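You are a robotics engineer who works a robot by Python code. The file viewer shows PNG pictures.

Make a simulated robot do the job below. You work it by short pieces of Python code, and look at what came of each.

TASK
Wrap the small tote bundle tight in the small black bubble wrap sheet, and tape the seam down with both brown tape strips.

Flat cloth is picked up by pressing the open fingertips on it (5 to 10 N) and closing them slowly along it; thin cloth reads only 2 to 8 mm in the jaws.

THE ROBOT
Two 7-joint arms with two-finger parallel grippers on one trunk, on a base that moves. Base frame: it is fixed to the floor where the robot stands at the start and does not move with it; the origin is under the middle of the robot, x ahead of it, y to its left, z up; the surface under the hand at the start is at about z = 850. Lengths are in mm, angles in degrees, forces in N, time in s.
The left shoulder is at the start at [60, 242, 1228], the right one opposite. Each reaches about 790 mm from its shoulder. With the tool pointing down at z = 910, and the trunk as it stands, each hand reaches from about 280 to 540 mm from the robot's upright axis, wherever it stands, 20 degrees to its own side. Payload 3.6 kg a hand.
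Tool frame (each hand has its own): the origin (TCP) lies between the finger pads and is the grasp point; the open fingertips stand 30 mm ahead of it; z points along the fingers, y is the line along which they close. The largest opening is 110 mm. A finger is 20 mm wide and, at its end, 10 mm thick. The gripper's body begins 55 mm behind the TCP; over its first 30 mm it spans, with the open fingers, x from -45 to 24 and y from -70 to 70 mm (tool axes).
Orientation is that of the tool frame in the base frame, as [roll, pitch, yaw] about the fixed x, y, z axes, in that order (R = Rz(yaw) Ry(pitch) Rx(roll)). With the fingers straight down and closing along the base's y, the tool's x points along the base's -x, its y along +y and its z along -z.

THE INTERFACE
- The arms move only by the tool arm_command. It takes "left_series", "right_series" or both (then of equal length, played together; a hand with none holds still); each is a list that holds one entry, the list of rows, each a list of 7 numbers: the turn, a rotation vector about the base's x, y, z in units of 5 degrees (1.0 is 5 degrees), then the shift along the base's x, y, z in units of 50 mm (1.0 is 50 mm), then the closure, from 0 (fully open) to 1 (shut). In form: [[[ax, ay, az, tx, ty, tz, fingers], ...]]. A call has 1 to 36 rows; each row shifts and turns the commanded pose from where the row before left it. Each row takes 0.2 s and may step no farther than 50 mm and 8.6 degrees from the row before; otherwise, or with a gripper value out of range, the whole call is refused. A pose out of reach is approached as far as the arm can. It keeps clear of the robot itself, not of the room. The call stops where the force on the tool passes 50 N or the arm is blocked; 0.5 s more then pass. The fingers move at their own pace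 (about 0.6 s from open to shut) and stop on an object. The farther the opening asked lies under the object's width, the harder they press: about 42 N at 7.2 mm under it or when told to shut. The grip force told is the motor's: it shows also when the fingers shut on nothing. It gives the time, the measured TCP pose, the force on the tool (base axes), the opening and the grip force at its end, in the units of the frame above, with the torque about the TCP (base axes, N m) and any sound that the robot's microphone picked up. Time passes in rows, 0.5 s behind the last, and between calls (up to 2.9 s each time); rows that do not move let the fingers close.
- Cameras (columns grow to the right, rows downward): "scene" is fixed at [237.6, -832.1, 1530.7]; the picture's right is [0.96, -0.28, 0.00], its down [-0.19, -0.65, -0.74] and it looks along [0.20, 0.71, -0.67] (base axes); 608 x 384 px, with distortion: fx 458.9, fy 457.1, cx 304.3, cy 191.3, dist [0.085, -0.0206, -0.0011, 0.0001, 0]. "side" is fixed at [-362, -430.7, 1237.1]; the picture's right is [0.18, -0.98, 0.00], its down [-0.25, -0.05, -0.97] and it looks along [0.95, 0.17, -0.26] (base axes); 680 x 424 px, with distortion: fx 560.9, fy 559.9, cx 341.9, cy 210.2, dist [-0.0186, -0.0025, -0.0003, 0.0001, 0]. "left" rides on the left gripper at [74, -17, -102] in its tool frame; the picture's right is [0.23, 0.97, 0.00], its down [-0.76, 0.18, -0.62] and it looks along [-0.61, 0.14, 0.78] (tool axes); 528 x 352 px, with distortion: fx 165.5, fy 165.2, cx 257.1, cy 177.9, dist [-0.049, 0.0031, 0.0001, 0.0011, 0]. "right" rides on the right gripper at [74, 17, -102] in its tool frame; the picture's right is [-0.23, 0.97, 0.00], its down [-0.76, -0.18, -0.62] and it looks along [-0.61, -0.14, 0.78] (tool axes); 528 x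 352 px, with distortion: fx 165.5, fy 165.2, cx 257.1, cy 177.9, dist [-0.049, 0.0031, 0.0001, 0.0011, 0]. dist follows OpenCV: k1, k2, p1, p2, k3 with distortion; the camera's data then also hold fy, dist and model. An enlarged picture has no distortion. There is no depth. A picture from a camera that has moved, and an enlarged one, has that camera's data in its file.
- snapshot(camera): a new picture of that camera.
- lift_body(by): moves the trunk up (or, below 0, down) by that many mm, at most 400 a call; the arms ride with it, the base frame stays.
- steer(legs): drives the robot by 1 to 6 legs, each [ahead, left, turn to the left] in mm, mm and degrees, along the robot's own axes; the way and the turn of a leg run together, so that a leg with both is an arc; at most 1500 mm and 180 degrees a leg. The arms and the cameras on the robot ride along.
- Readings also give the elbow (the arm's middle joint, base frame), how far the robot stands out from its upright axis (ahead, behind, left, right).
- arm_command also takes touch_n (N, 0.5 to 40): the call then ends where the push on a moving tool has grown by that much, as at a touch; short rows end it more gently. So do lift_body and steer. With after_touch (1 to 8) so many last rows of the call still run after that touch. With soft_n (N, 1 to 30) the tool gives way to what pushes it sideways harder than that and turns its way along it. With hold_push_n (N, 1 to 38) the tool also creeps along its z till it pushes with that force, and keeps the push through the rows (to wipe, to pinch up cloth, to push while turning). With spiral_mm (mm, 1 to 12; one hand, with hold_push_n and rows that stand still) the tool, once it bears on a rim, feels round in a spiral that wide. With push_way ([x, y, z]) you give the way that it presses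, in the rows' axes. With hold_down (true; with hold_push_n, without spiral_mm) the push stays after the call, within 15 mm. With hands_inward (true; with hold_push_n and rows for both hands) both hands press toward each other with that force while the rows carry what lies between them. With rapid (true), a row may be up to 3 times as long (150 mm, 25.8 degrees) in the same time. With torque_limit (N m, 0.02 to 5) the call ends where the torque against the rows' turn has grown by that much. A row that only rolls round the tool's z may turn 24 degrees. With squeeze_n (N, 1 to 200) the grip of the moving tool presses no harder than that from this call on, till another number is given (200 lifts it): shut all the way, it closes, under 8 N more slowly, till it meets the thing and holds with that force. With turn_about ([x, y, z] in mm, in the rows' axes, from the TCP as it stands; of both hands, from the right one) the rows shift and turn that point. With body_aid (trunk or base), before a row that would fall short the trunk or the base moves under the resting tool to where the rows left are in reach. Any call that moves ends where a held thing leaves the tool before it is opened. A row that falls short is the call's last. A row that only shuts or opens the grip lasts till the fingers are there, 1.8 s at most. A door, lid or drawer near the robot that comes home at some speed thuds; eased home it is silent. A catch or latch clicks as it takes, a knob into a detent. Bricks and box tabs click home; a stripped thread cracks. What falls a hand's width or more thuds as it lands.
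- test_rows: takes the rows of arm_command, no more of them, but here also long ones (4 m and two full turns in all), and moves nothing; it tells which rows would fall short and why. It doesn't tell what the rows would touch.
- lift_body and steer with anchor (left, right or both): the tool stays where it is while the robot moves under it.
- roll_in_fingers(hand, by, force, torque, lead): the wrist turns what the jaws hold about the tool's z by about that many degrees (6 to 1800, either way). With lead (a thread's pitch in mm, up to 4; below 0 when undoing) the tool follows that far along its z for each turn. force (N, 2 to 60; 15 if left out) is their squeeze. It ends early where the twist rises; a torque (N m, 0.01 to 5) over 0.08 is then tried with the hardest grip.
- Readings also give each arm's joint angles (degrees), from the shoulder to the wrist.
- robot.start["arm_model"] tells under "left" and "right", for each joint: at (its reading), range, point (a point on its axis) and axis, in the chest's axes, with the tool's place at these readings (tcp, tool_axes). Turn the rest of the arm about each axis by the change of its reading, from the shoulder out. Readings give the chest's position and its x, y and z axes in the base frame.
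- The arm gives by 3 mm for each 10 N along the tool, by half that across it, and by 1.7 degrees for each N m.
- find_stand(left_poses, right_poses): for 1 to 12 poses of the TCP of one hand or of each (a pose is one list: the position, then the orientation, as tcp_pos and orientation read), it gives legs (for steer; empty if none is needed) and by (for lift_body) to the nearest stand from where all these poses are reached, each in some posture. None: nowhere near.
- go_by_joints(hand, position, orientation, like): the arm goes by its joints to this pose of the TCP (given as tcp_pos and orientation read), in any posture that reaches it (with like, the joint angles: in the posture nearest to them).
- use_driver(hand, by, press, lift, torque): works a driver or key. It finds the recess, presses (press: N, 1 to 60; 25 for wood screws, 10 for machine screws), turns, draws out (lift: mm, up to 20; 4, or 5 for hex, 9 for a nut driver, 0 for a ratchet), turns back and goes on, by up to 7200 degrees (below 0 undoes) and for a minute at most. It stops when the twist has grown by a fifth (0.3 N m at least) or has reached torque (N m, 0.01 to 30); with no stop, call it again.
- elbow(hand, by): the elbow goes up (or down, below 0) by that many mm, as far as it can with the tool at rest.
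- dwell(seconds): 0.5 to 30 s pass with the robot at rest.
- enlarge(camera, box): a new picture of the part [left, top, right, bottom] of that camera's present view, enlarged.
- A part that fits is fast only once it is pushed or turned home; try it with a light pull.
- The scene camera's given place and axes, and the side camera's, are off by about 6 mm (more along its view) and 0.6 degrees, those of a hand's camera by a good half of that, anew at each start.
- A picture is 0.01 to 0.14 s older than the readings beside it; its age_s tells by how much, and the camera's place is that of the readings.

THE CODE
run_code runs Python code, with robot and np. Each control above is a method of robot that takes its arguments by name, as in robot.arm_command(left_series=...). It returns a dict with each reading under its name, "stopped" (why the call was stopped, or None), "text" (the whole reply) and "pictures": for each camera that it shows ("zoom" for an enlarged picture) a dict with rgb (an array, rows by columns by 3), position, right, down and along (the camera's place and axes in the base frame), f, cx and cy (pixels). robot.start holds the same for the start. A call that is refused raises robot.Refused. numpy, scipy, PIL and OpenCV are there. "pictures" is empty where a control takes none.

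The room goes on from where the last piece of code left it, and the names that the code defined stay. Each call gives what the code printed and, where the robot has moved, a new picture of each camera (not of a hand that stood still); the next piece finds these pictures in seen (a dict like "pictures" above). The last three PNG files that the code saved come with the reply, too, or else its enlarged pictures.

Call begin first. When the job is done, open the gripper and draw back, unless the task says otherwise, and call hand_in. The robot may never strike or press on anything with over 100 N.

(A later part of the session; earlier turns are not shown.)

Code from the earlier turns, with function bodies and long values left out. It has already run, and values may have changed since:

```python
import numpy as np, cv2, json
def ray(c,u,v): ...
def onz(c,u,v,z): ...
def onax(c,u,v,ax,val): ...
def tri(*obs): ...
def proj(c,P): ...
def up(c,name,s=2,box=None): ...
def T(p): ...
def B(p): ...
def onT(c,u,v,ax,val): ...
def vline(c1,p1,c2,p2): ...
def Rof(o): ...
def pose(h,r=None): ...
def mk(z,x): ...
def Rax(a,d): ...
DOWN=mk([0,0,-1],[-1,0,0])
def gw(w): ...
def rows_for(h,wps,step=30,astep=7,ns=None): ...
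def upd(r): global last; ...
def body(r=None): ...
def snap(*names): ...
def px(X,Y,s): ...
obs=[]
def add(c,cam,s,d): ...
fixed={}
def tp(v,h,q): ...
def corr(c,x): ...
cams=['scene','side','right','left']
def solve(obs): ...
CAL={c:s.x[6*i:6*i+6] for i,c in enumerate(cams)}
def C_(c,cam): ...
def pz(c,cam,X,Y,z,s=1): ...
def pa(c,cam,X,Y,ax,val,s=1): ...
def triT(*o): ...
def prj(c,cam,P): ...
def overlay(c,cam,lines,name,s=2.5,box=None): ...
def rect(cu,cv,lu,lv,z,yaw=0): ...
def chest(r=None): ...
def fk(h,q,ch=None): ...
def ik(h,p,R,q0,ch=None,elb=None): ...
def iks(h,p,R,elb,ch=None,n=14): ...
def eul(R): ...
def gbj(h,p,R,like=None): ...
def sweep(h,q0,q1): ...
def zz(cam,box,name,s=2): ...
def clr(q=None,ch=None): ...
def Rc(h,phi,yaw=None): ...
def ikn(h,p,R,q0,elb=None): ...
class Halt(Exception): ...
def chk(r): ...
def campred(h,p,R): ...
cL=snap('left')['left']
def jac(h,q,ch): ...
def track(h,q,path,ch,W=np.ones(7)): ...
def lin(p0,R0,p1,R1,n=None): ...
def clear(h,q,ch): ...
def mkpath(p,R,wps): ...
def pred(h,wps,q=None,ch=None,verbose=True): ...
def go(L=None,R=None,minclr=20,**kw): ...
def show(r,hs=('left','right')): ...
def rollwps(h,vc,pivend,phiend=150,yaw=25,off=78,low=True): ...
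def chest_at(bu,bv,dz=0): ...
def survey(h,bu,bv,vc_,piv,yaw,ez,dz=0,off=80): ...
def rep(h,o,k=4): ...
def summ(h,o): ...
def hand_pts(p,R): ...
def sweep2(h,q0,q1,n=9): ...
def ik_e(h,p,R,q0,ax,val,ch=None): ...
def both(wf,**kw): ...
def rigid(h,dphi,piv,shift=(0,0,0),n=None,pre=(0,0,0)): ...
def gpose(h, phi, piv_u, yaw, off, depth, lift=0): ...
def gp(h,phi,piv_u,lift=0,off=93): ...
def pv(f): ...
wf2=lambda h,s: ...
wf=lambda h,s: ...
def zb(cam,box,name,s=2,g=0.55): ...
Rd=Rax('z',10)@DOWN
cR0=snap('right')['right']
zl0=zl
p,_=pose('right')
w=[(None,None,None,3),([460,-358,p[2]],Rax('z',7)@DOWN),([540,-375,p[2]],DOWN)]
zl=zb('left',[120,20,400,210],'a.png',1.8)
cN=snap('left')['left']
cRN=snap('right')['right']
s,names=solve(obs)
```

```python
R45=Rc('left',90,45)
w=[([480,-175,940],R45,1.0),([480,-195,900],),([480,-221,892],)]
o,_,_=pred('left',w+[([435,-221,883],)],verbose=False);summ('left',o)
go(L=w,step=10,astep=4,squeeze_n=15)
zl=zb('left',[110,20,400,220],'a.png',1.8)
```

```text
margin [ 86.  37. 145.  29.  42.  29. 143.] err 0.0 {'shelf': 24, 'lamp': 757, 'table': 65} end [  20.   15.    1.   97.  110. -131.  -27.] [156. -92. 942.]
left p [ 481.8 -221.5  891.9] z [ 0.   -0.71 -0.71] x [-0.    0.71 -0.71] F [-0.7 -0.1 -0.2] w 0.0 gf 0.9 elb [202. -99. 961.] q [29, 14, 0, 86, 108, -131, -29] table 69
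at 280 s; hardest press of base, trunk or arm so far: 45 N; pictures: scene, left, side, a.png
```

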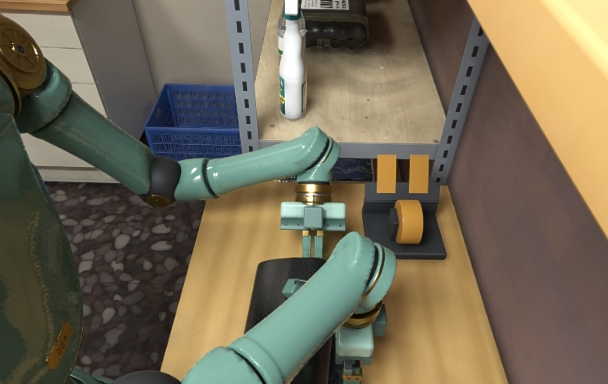

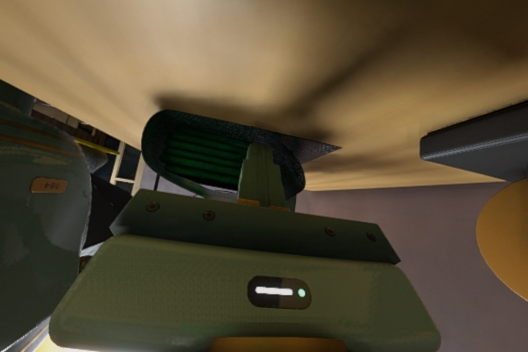

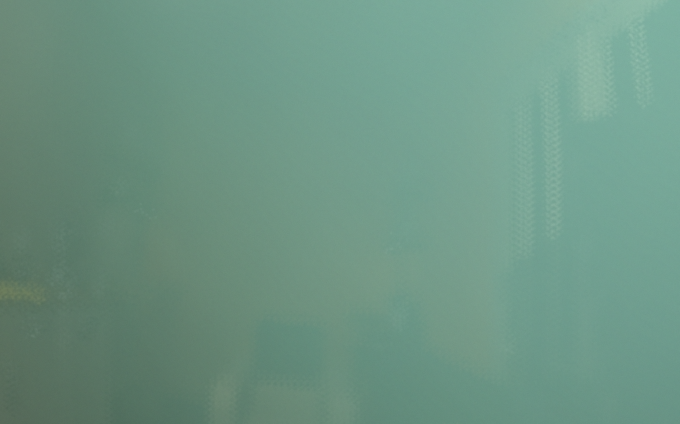

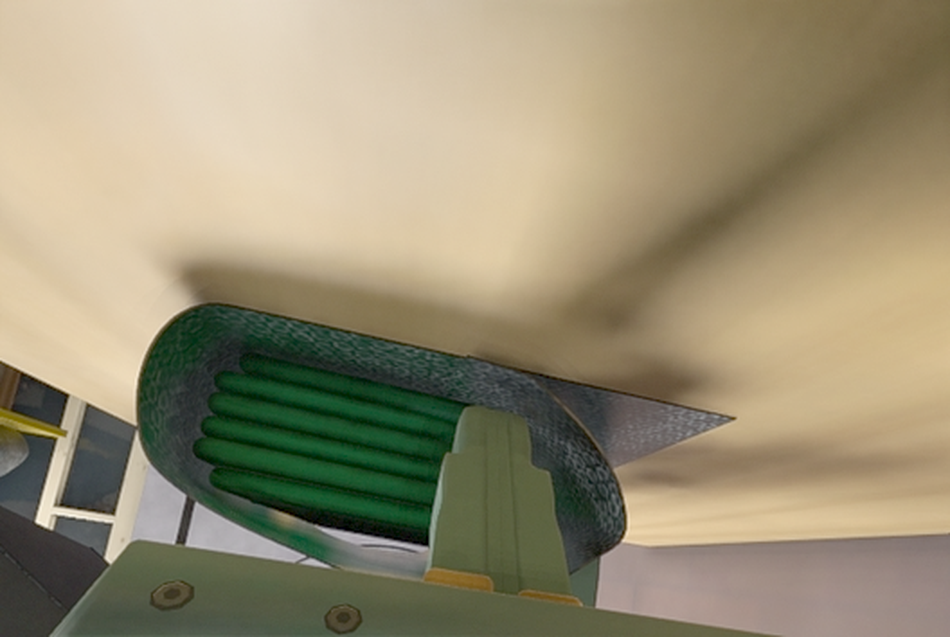

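```python
r=go(L=[([481,-222,876],)],step=2,touch_n=2)
p,_=pose('left')
r=go(L=[(None,None,None,2),(p+[-25,0,0],None,None,8)],hold_push_n=3.5,push_way=[0,0,-1])
zl=zb('left',[110,20,400,220],'a.png',1.8)
```

```text
STOPPED: stopped in row 7 (left hand): the force on the tool changed by as much as was asked; the c
left p [ 480.8 -221.1  881.3] z [ 0.   -0.71 -0.71] x [-0.    0.71 -0.71] F [-0.7  0.2  1.9] w 0.0 gf 1.0 elb [ 197. -102.  956.] q [28, 13, 0, 85, 106, -130, -32] table 66
left p [ 457.3 -219.6  881. ] z [ 0.01 -0.71 -0.71] x [-0.    0.71 -0.71] F [1.  0.1 3.4] w 0.0 gf 1.1 elb [172. -92. 948.] q [24, 15, 0, 92, 108, -129, -30] table 65
at 284 s; hardest press of base, trunk or arm so far: 45 N; pictures: scene, left, side, a.png
```

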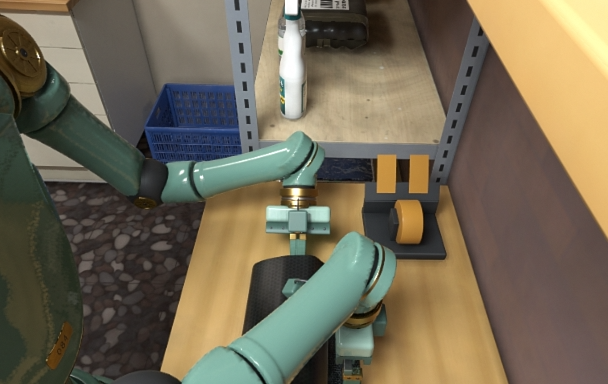

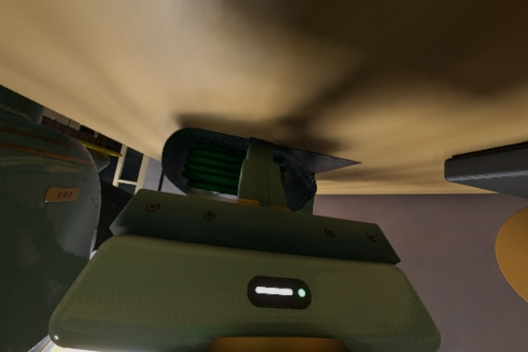

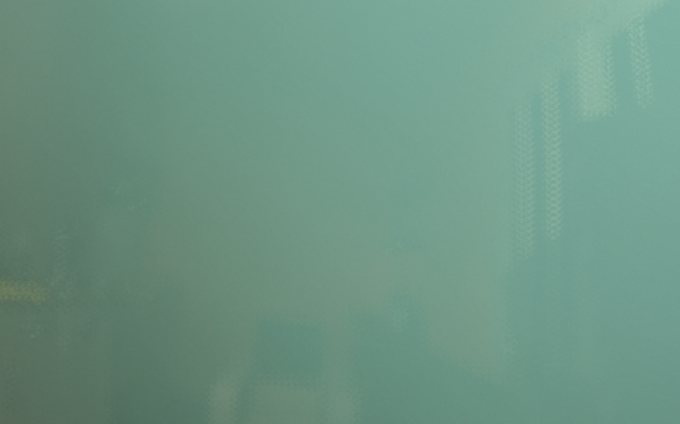

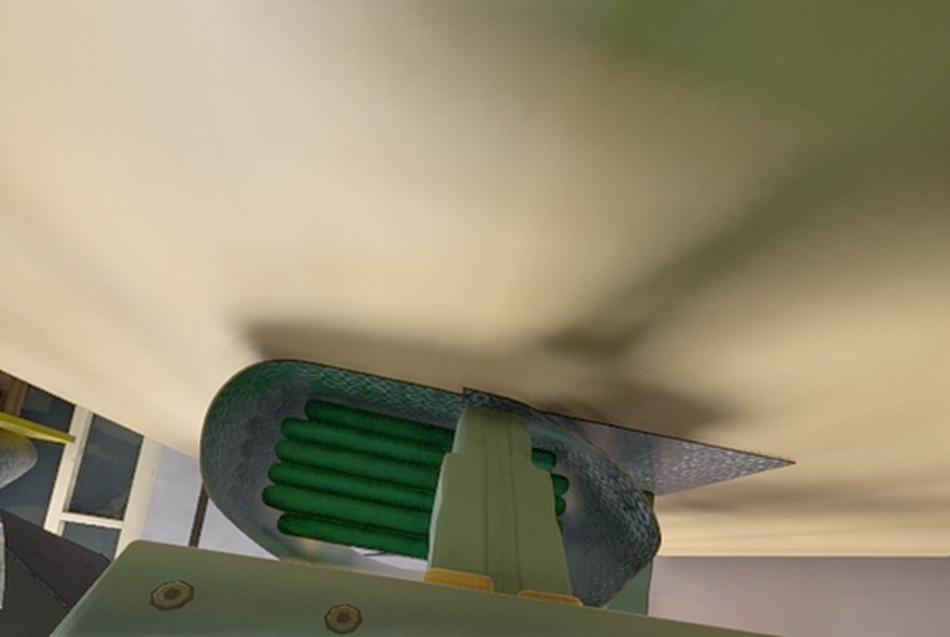

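```python
p,_=pose('left')
r=go(L=[([425,-222,p[2]],None,None,10)],hold_push_n=3.5,push_way=[0,0,-1])
zl=zb('left',[150,60,400,220],'a.png',1.8)
```

```text
left p [ 423.7 -224.   880.7] z [ 0.01 -0.71 -0.71] x [ 0.    0.71 -0.71] F [ 2.1 -0.9  4.1] w 0.0 gf 1.5 elb [146. -83. 940.] q [18, 17, 0, 100, 109, -128, -28] table 66
at 286 s; hardest press of base, trunk or arm so far: 45 N; pictures: scene, left, side, a.png
```

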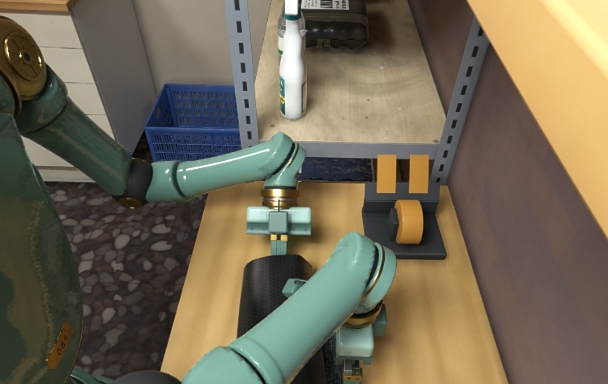

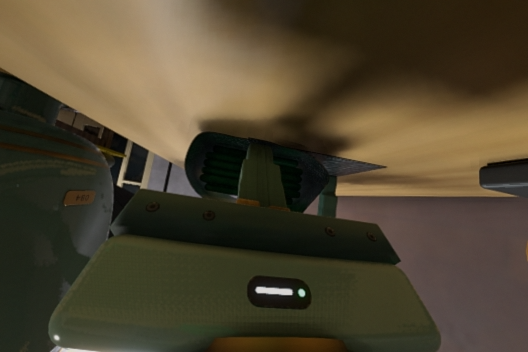

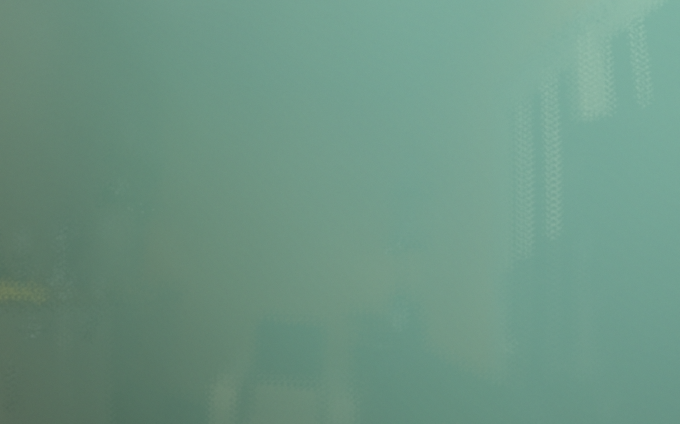

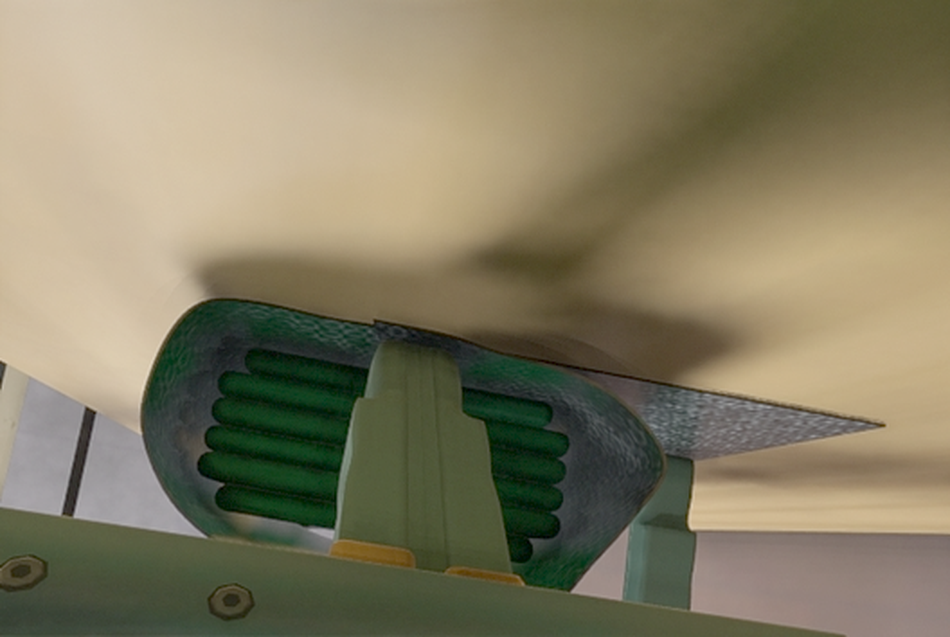

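```python
p,_=pose('right')
w=[(p+[3,0,75],),([500,-480,1000],Rax('z',50)@DOWN),([435,-570,960],Rc('right',90,30),1.0),([430,-570,905],Rc('right',90,45))]
o,_,_=pred('right',w,verbose=False);summ('right',o)
go(R=w,step=15,astep=5,squeeze_n=15)
zr=zb('right',[150,50,390,210],'a.png',1.8)
```

```text
margin [89. 15. 68. 34. 47. 39. 81.] err 0.0 {'shelf': 357, 'lamp': 81, 'table': 101} end [ 30.  41. -33. 103. 110. -88. -32.] [ 180. -847. 1011.]
right p [ 429.1 -570.   905.3] z [-0.    0.71 -0.71] x [ 0.   -0.71 -0.71] F [-0.1 -0.4 -1.1] w 59.3 gf 0.1 elb [ 181. -847. 1014.] q [31, 41, -34, 103, 110, -87, -32] lamp 95
at 293 s; hardest press of base, trunk or arm so far: 45 N; pictures: scene, right, side, a.png
```

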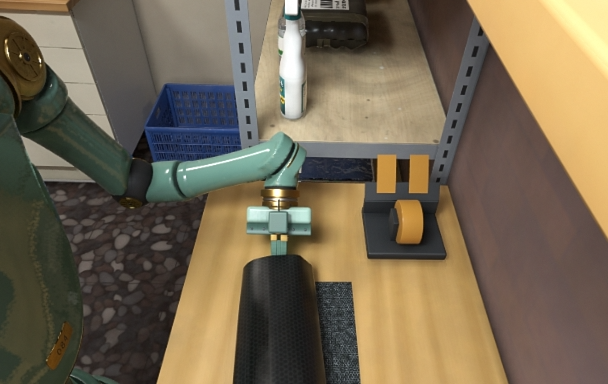

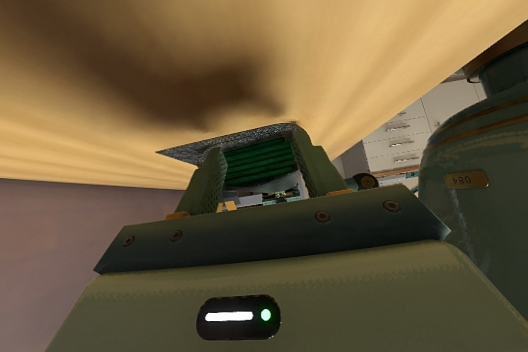

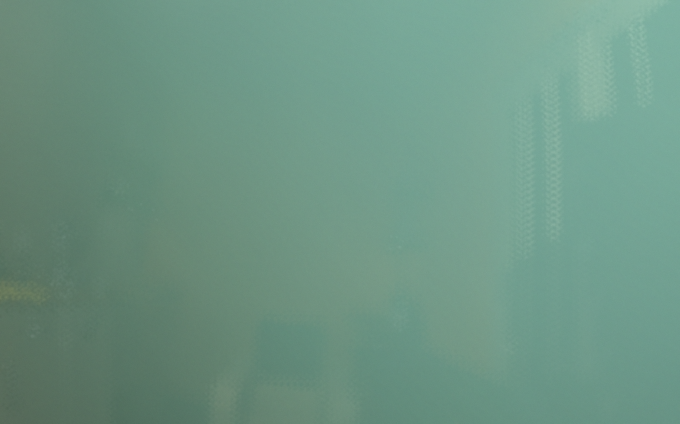

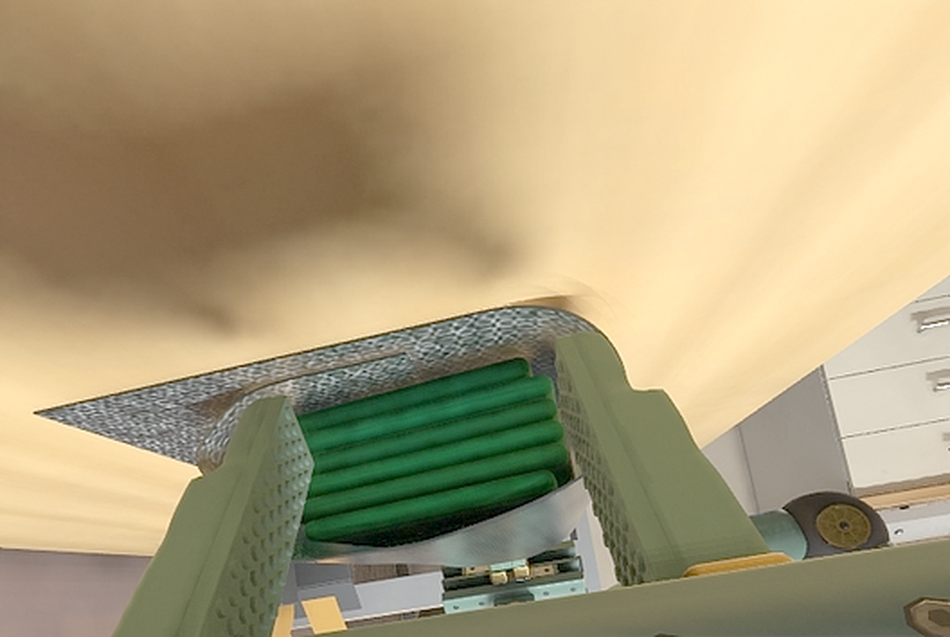

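```python
r=robot.dwell(seconds=1.0)
upd(r); show(r)
cs=snap('scene')['scene']; cl=snap('left')['left']; cr=snap('right')['right']
up(cl,'l.png',2); up(cr,'r.png',2); up(cs,'s.png',2)
```

```text
left p [ 423.6 -224.1  880.7] z [ 0.   -0.71 -0.71] x [ 0.    0.71 -0.71] F [-0.3 -0.2  4.1] w 0.0 gf 1.3 elb [146. -83. 940.] q [18, 17, 0, 100, 109, -128, -28] table 67
right p [ 429.4 -569.7  904.9] z [-0.    0.71 -0.71] x [-0.   -0.71 -0.71] F [-0.6  0.2  0.6] w 14.2 gf 0.0 elb [ 181. -849. 1014.] q [31, 41, -34, 103, 110, -87, -32] lamp 96
at 296 s; hardest press of base, trunk or arm so far: 45 N; pictures: scene, right, side, l.png, r.png, s.png
```

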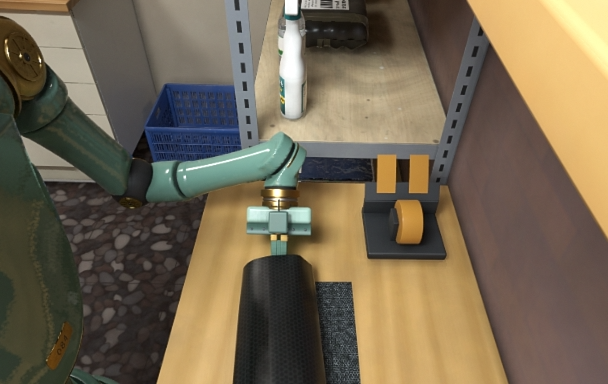

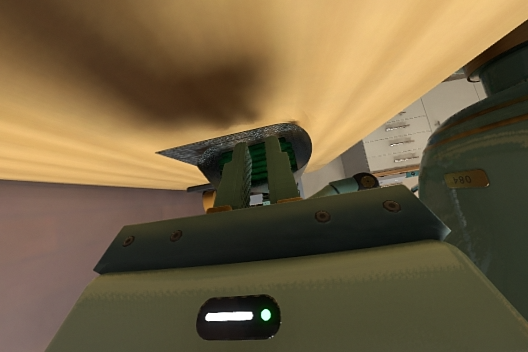

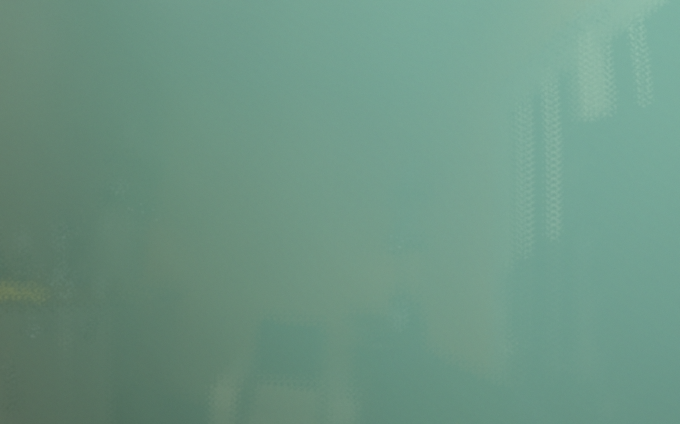

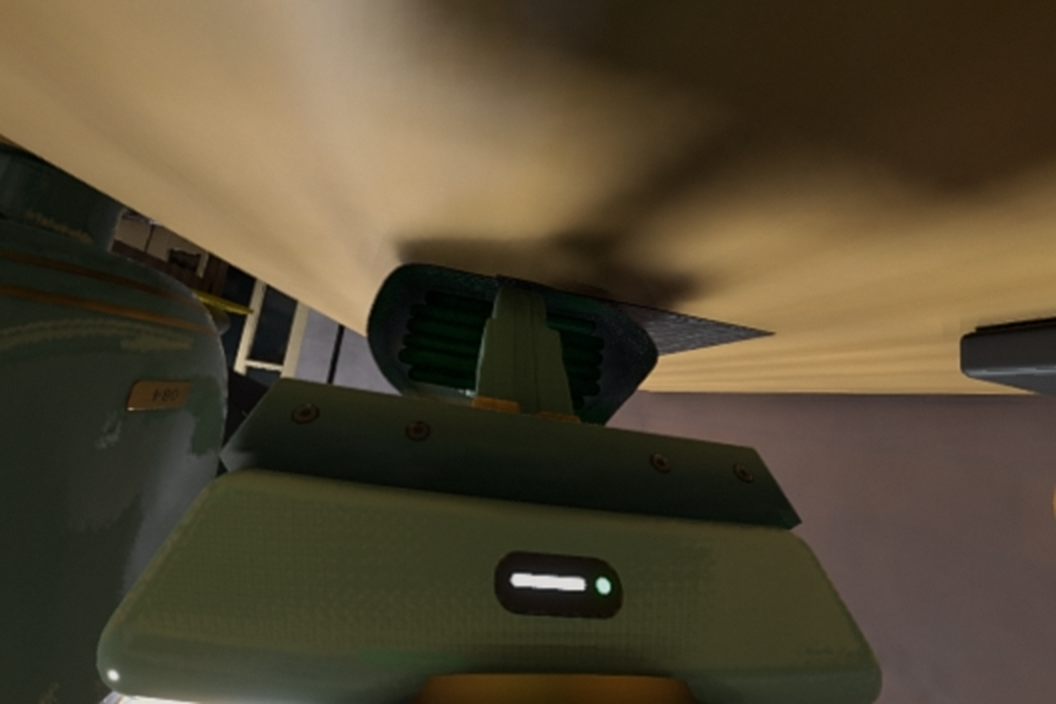

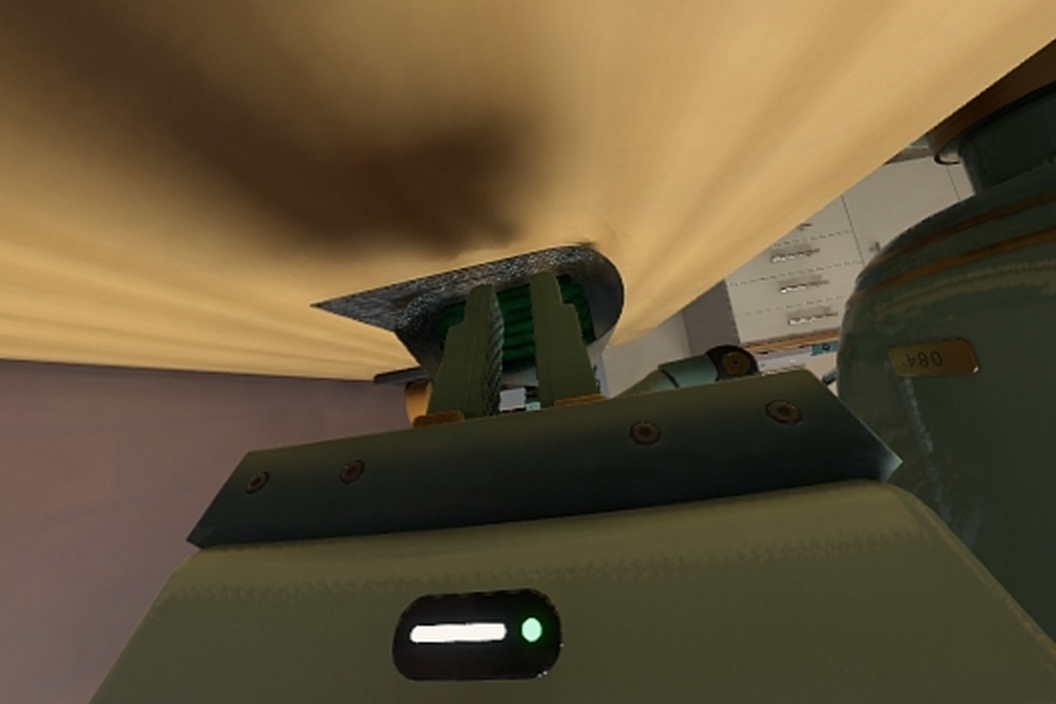

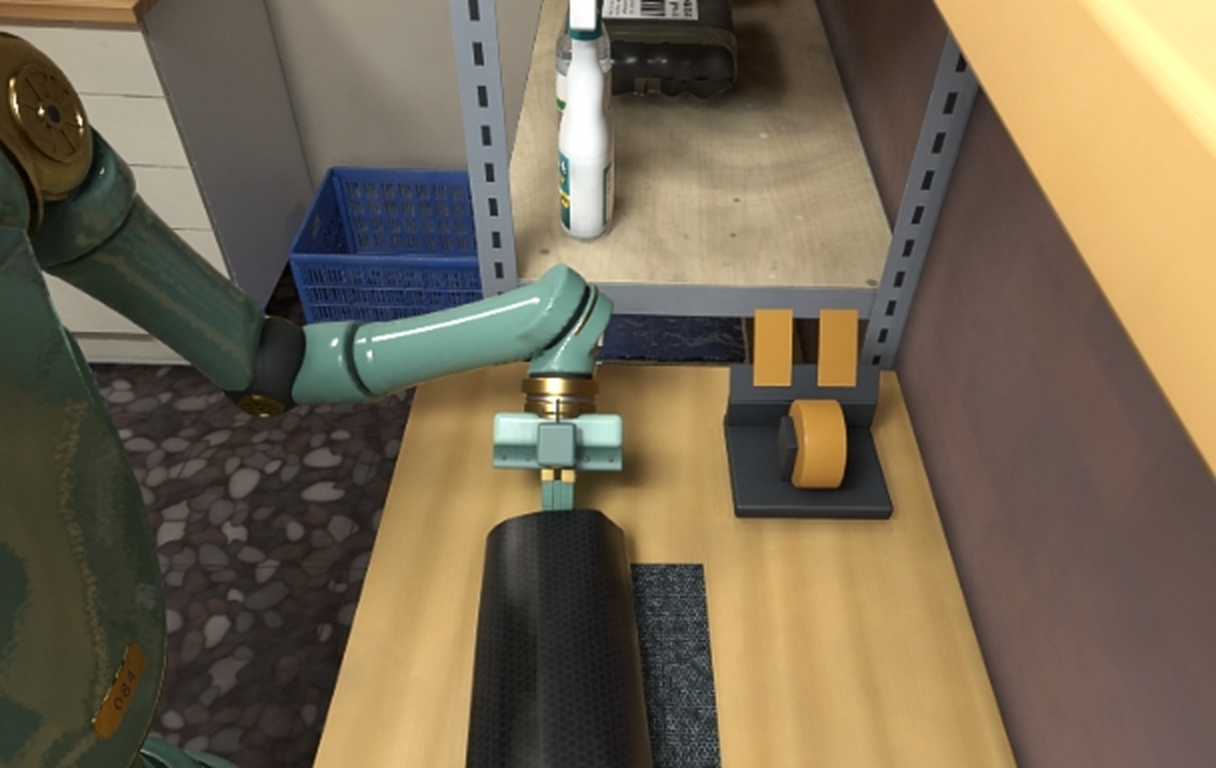

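```python
zl=zb('left',[170,110,400,240],'zl.png',2.5)
zr=zb('right',[140,100,330,210],'zr.png',2.5)
print(zl['rgb'].shape, zr['rgb'].shape)
```

```text
(354, 528, 3) (354, 528, 3)
at 297 s; hardest press of base, trunk or arm so far: 45 N; pictures: zl.png, zr.png
```

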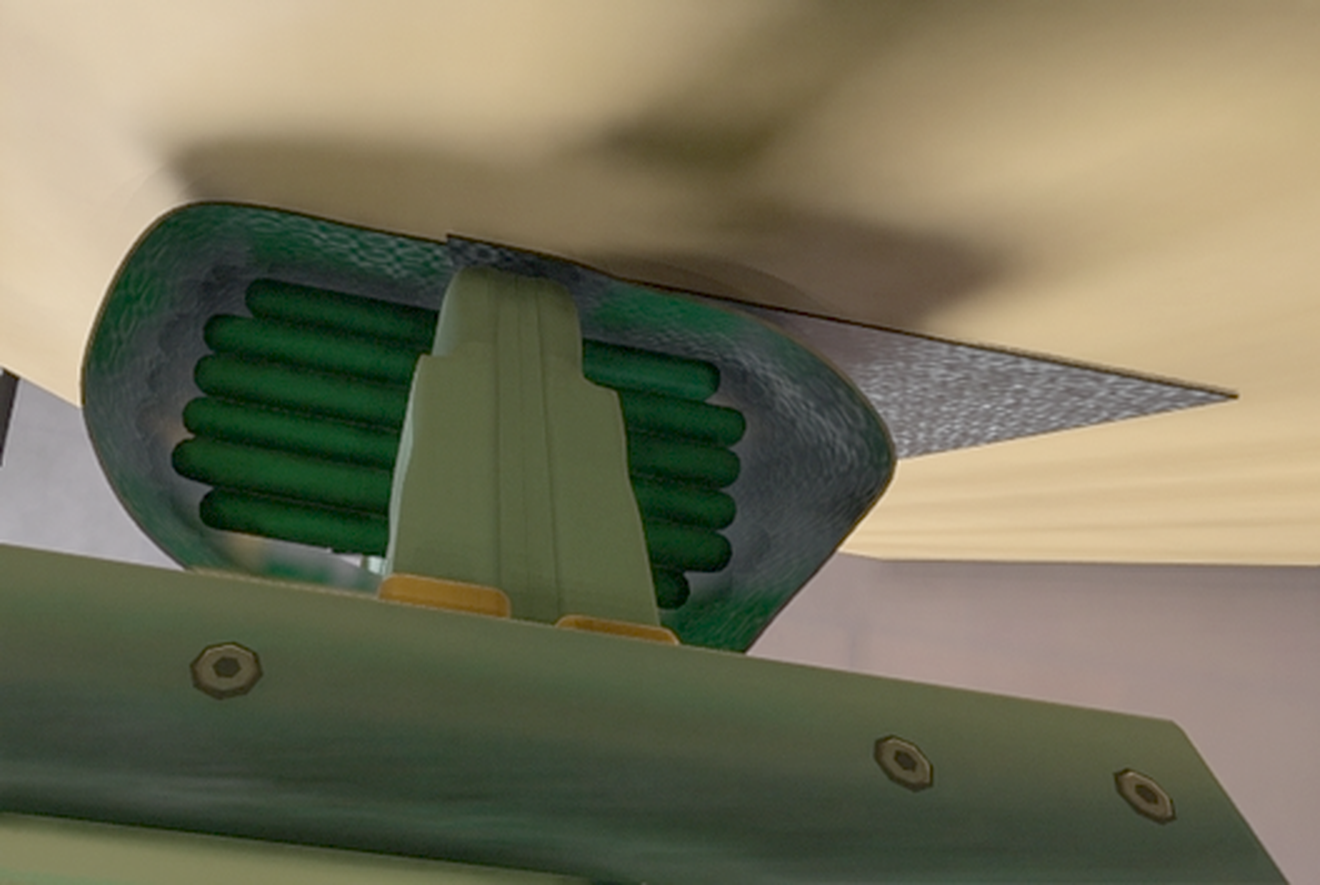

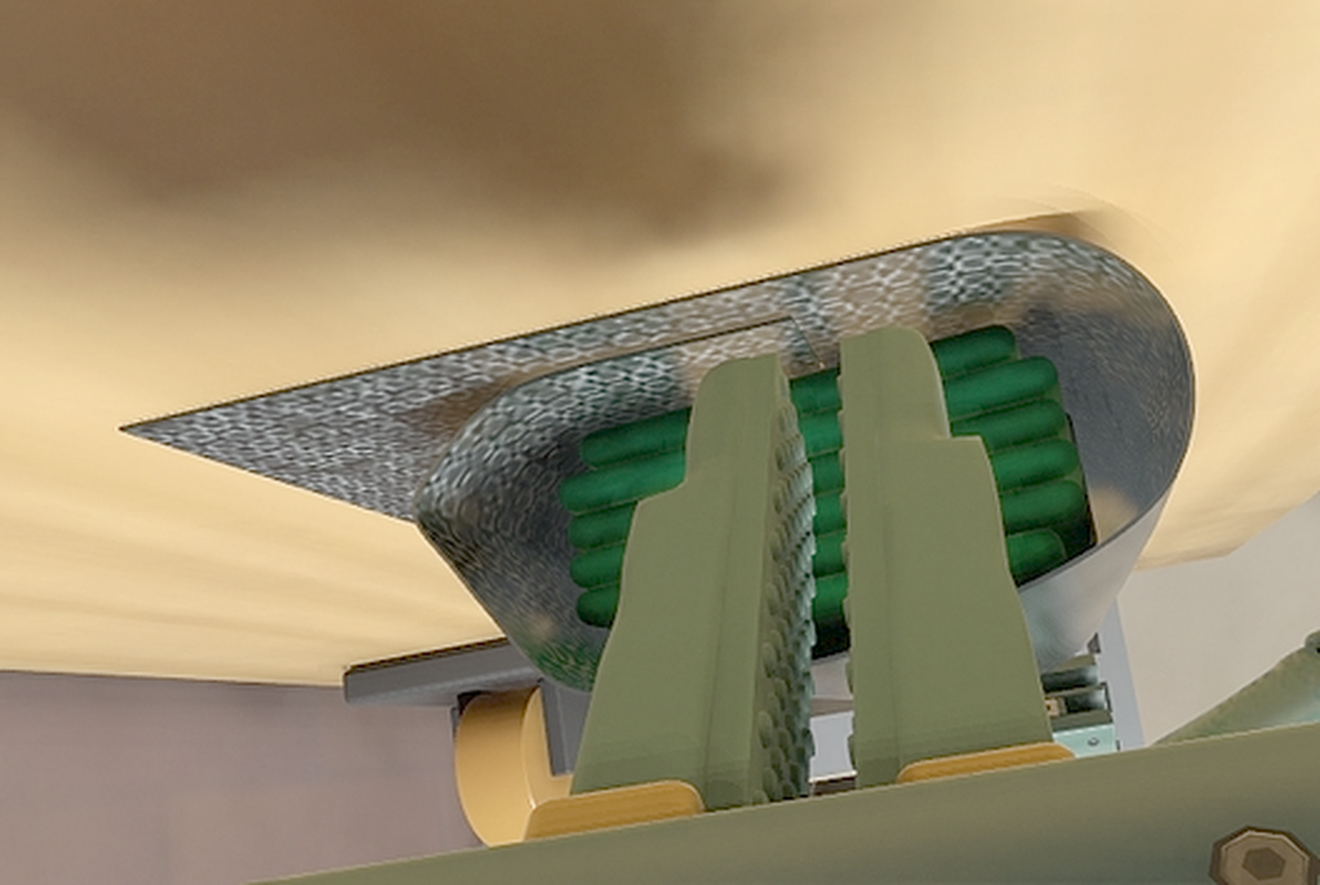

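```python
print('R inner tip',pz(zr,'right',793,318,856,2.5),'outer corner',pz(zr,'right',120,429,852,2.5))
print('R bundle bottom corners', pz(zr,'right',580,440,858,2.5), pz(zr,'right',1015,325,856,2.5))
for p in [(415,505),(520,380),(1195,400),(1100,545),(1100,240),(530,670),(590,690)]:
    print(p, pa(zr,'right',*p,1,-505,2.5).round(0))
print('L inner tip',pz(zl,'left',447,236,856,2.5),'outer corner',pz(zl,'left',1238,396,852,2.5))
print('L bundle bottom corners', pz(zl,'left',245,282,856,2.5), pz(zl,'left',720,365,858,2.5))
for p in [(895,465),(750,650),(80,390),(185,570),(190,205),(800,340)]:
    print(p, pa(zl,'left',*p,1,-231,2.5).round(0))
```

```text
R inner tip [ 434.2 -509.4  856. ] outer corner [ 557.  -513.4  852. ]
R bundle bottom corners [ 485.9 -473.8  858. ] [ 396.5 -483.8  856. ]
(415, 505) [ 507. -505.  874.]
(520, 380) [ 485. -505.  855.]
(1195, 400) [ 372. -505.  882.]
(1100, 545) [ 391. -505.  902.]
(1100, 240) [ 382. -505.  852.]
(530, 670) [ 489. -505.  906.]
(590, 690) [ 479. -505.  912.]
L inner tip [ 407.9 -215.6  856. ] outer corner [ 544.4 -225.5  852. ]
L bundle bottom corners [ 376.  -260.5  856. ] [ 461.2 -247.   858. ]
(895, 465) [ 487. -231.  873.]
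(750, 650) [ 466. -231.  906.]
(80, 390) [ 361. -231.  884.]
(185, 570) [ 380. -231.  906.]
(190, 205) [ 371. -231.  854.]
(800, 340) [ 468. -231.  856.]
at 297 s; hardest press of base, trunk or arm so far: 45 N; pictures: none, as the robot has not moved
```

```python
zs=zb('scene',[200,230,400,384],'zs.png',2.0,g=0.6)
print(pz(cs,'scene',703,564,852,2), pz(cs,'scene',720,766,852,2))
print(zs['rgb'].shape)
print(CAL if len(str(CAL))<800 else 'CAL')
```

```text
[ 551.8 -233.6  852. ] [ 556.4 -413.1  852. ]
(384, 608, 3)
{'scene': array([ 1.8,  4.1, -0.4, -0.7, -0. , -0.6]), 'side': array([-2.1, -1. , -6. , -0.4, -0.1,  0.1]), 'right': array([ 1.2,  2. ,  5.6, -0.1,  0.5, -0.7]), 'left': array([-1. , -3.2, -5.6, -0.6, -0.1,  0.4])}
at 297 s; hardest press of base, trunk or arm so far: 45 N; pictures: zs.png
```

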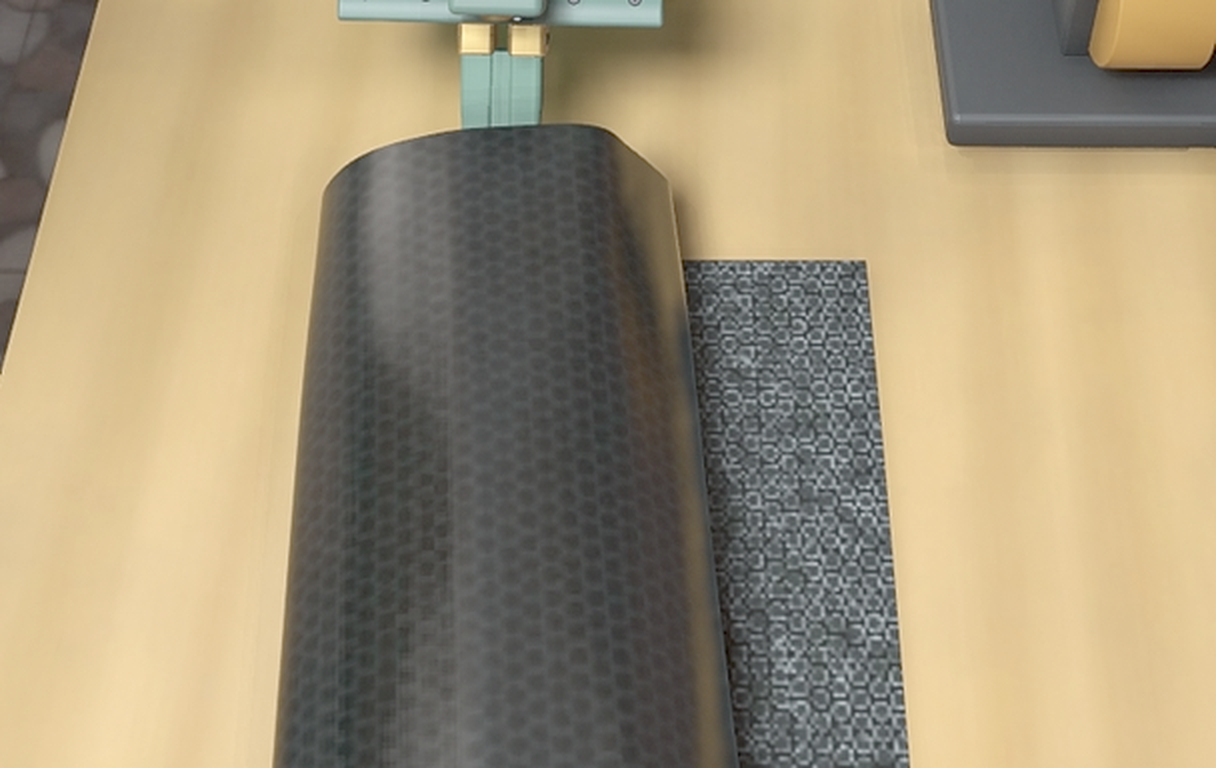

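```python
Rr=Rc('right',90,45)
r=go(R=[([446,-545,893],Rr,1.0,2),([446,-514,890],Rr,1.0,2),(None,None,None,2)],step=15)
r=go(R=[([446,-514,876],Rr,1.0,6)],step=3,touch_n=3)
zr=zb('right',[140,100,370,230],'zr.png',2.5)
```

```text
right p [ 446.1 -513.1  890.3] z [ 0.    0.71 -0.71] x [ 0.   -0.71 -0.71] F [0.  0.2 0.3] w 0.0 gf 4.9 elb [ 204. -805.  995.] q [34, 32, -38, 98, 103, -86, -30] table 86
STOPPED: stopped in row 6 (right hand): the force on the tool changed by as much as was asked; the 
right p [ 446.8 -514.5  882.3] z [ 0.    0.71 -0.71] x [ 0.   -0.71 -0.71] F [ 0.7 -1.3  1.2] w 0.0 gf 4.9 elb [ 203. -803.  992.] q [33, 32, -38, 97, 102, -86, -32] table 77
at 300 s; hardest press of base, trunk or arm so far: 45 N; pictures: scene, right, side, zr.png
```

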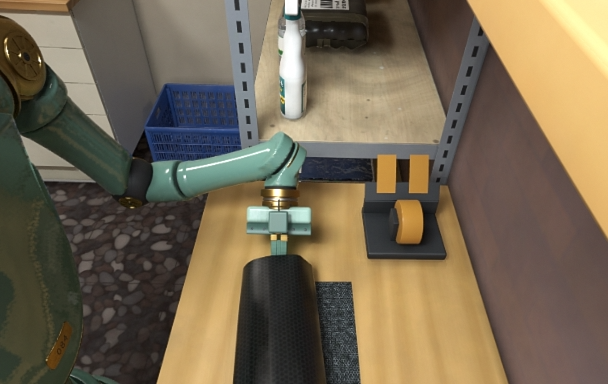

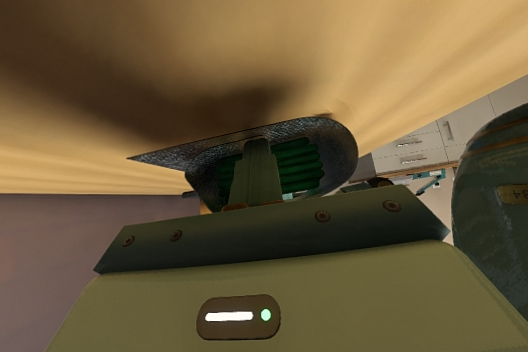

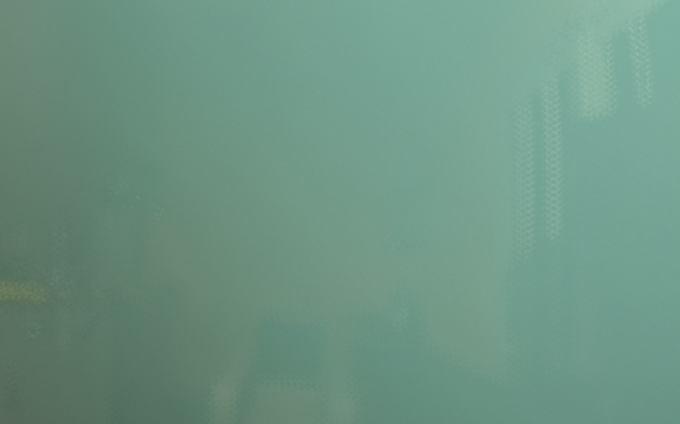

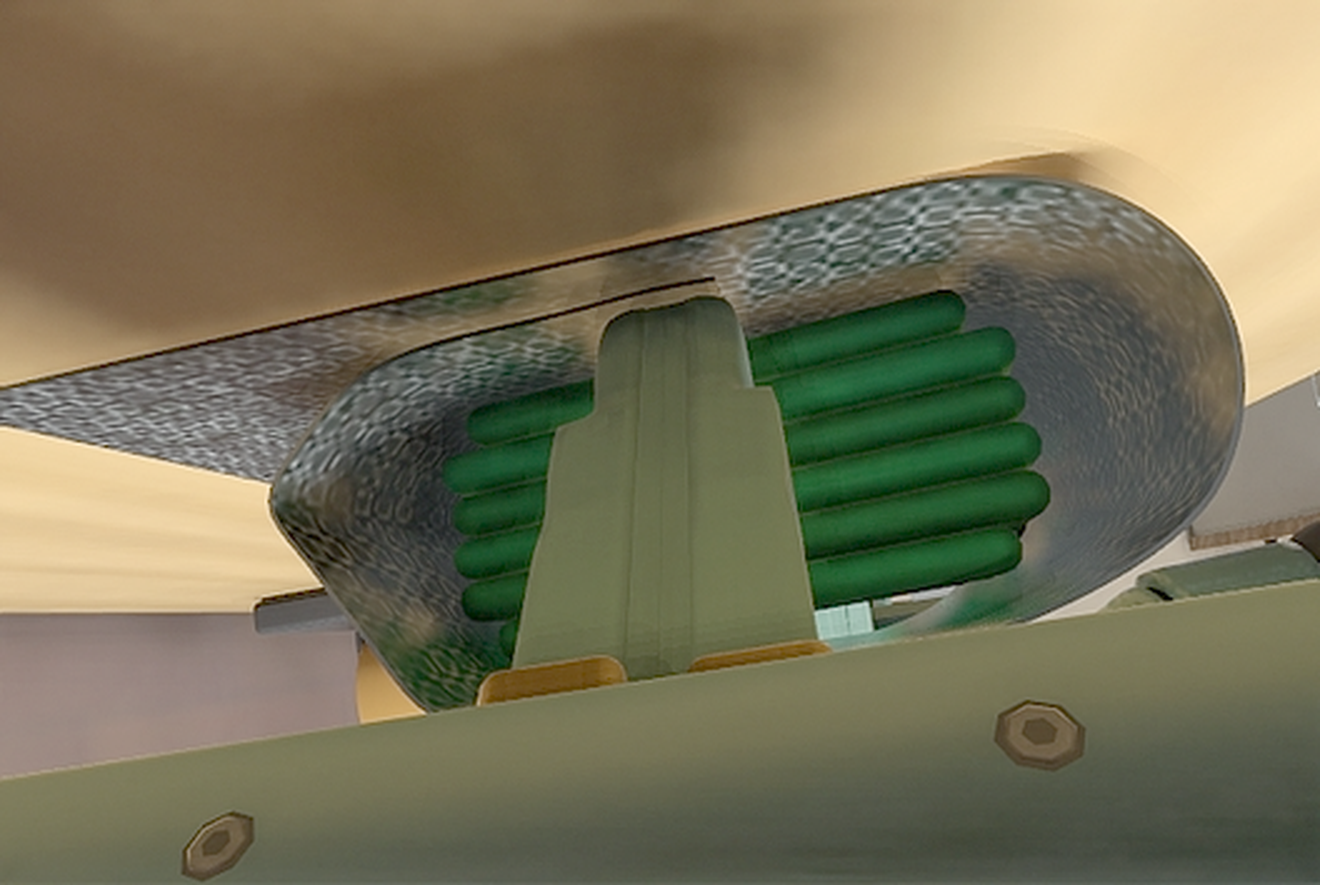

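```python
r=go(R=[(None,None,None,2),([426,-514,882],Rr,1.0,8),(None,None,None,2)],step=3,hold_push_n=4,push_way=[0,0,-1])
show(r)
zr=zb('right',[120,100,370,230],'zr.png',2.5)
zl=zb('left',[170,110,400,240],'zl.png',2.5)
print('R flap corner etc later')
```

```text
right p [ 425.8 -515.2  882.4] z [ 0.01  0.71 -0.7 ] x [ 0.   -0.7  -0.71] F [ 1.5 -0.3  4.2] w 0.0 gf 4.6 elb [ 186. -815.  989.] q [30, 34, -38, 102, 101, -84, -30] table 77
left p [ 423.7 -224.   880.9] z [ 0.   -0.7  -0.71] x [ 0.    0.71 -0.7 ] F [ 0.1 -0.4  2.4] w 0.0 gf 0.8 elb [144. -84. 942.] q [18, 17, 0, 100, 109, -128, -27] table 67
right p [ 425.8 -515.2  882.4] z [ 0.01  0.71 -0.7 ] x [ 0.   -0.7  -0.71] F [ 1.5 -0.3  4.2] w 0.0 gf 4.6 elb [ 186. -815.  989.] q [30, 34, -38, 102, 101, -84, -30] table 77
R flap corner etc later
at 303 s; hardest press of base, trunk or arm so far: 45 N; pictures: scene, right, side, zr.png, zl.png
```

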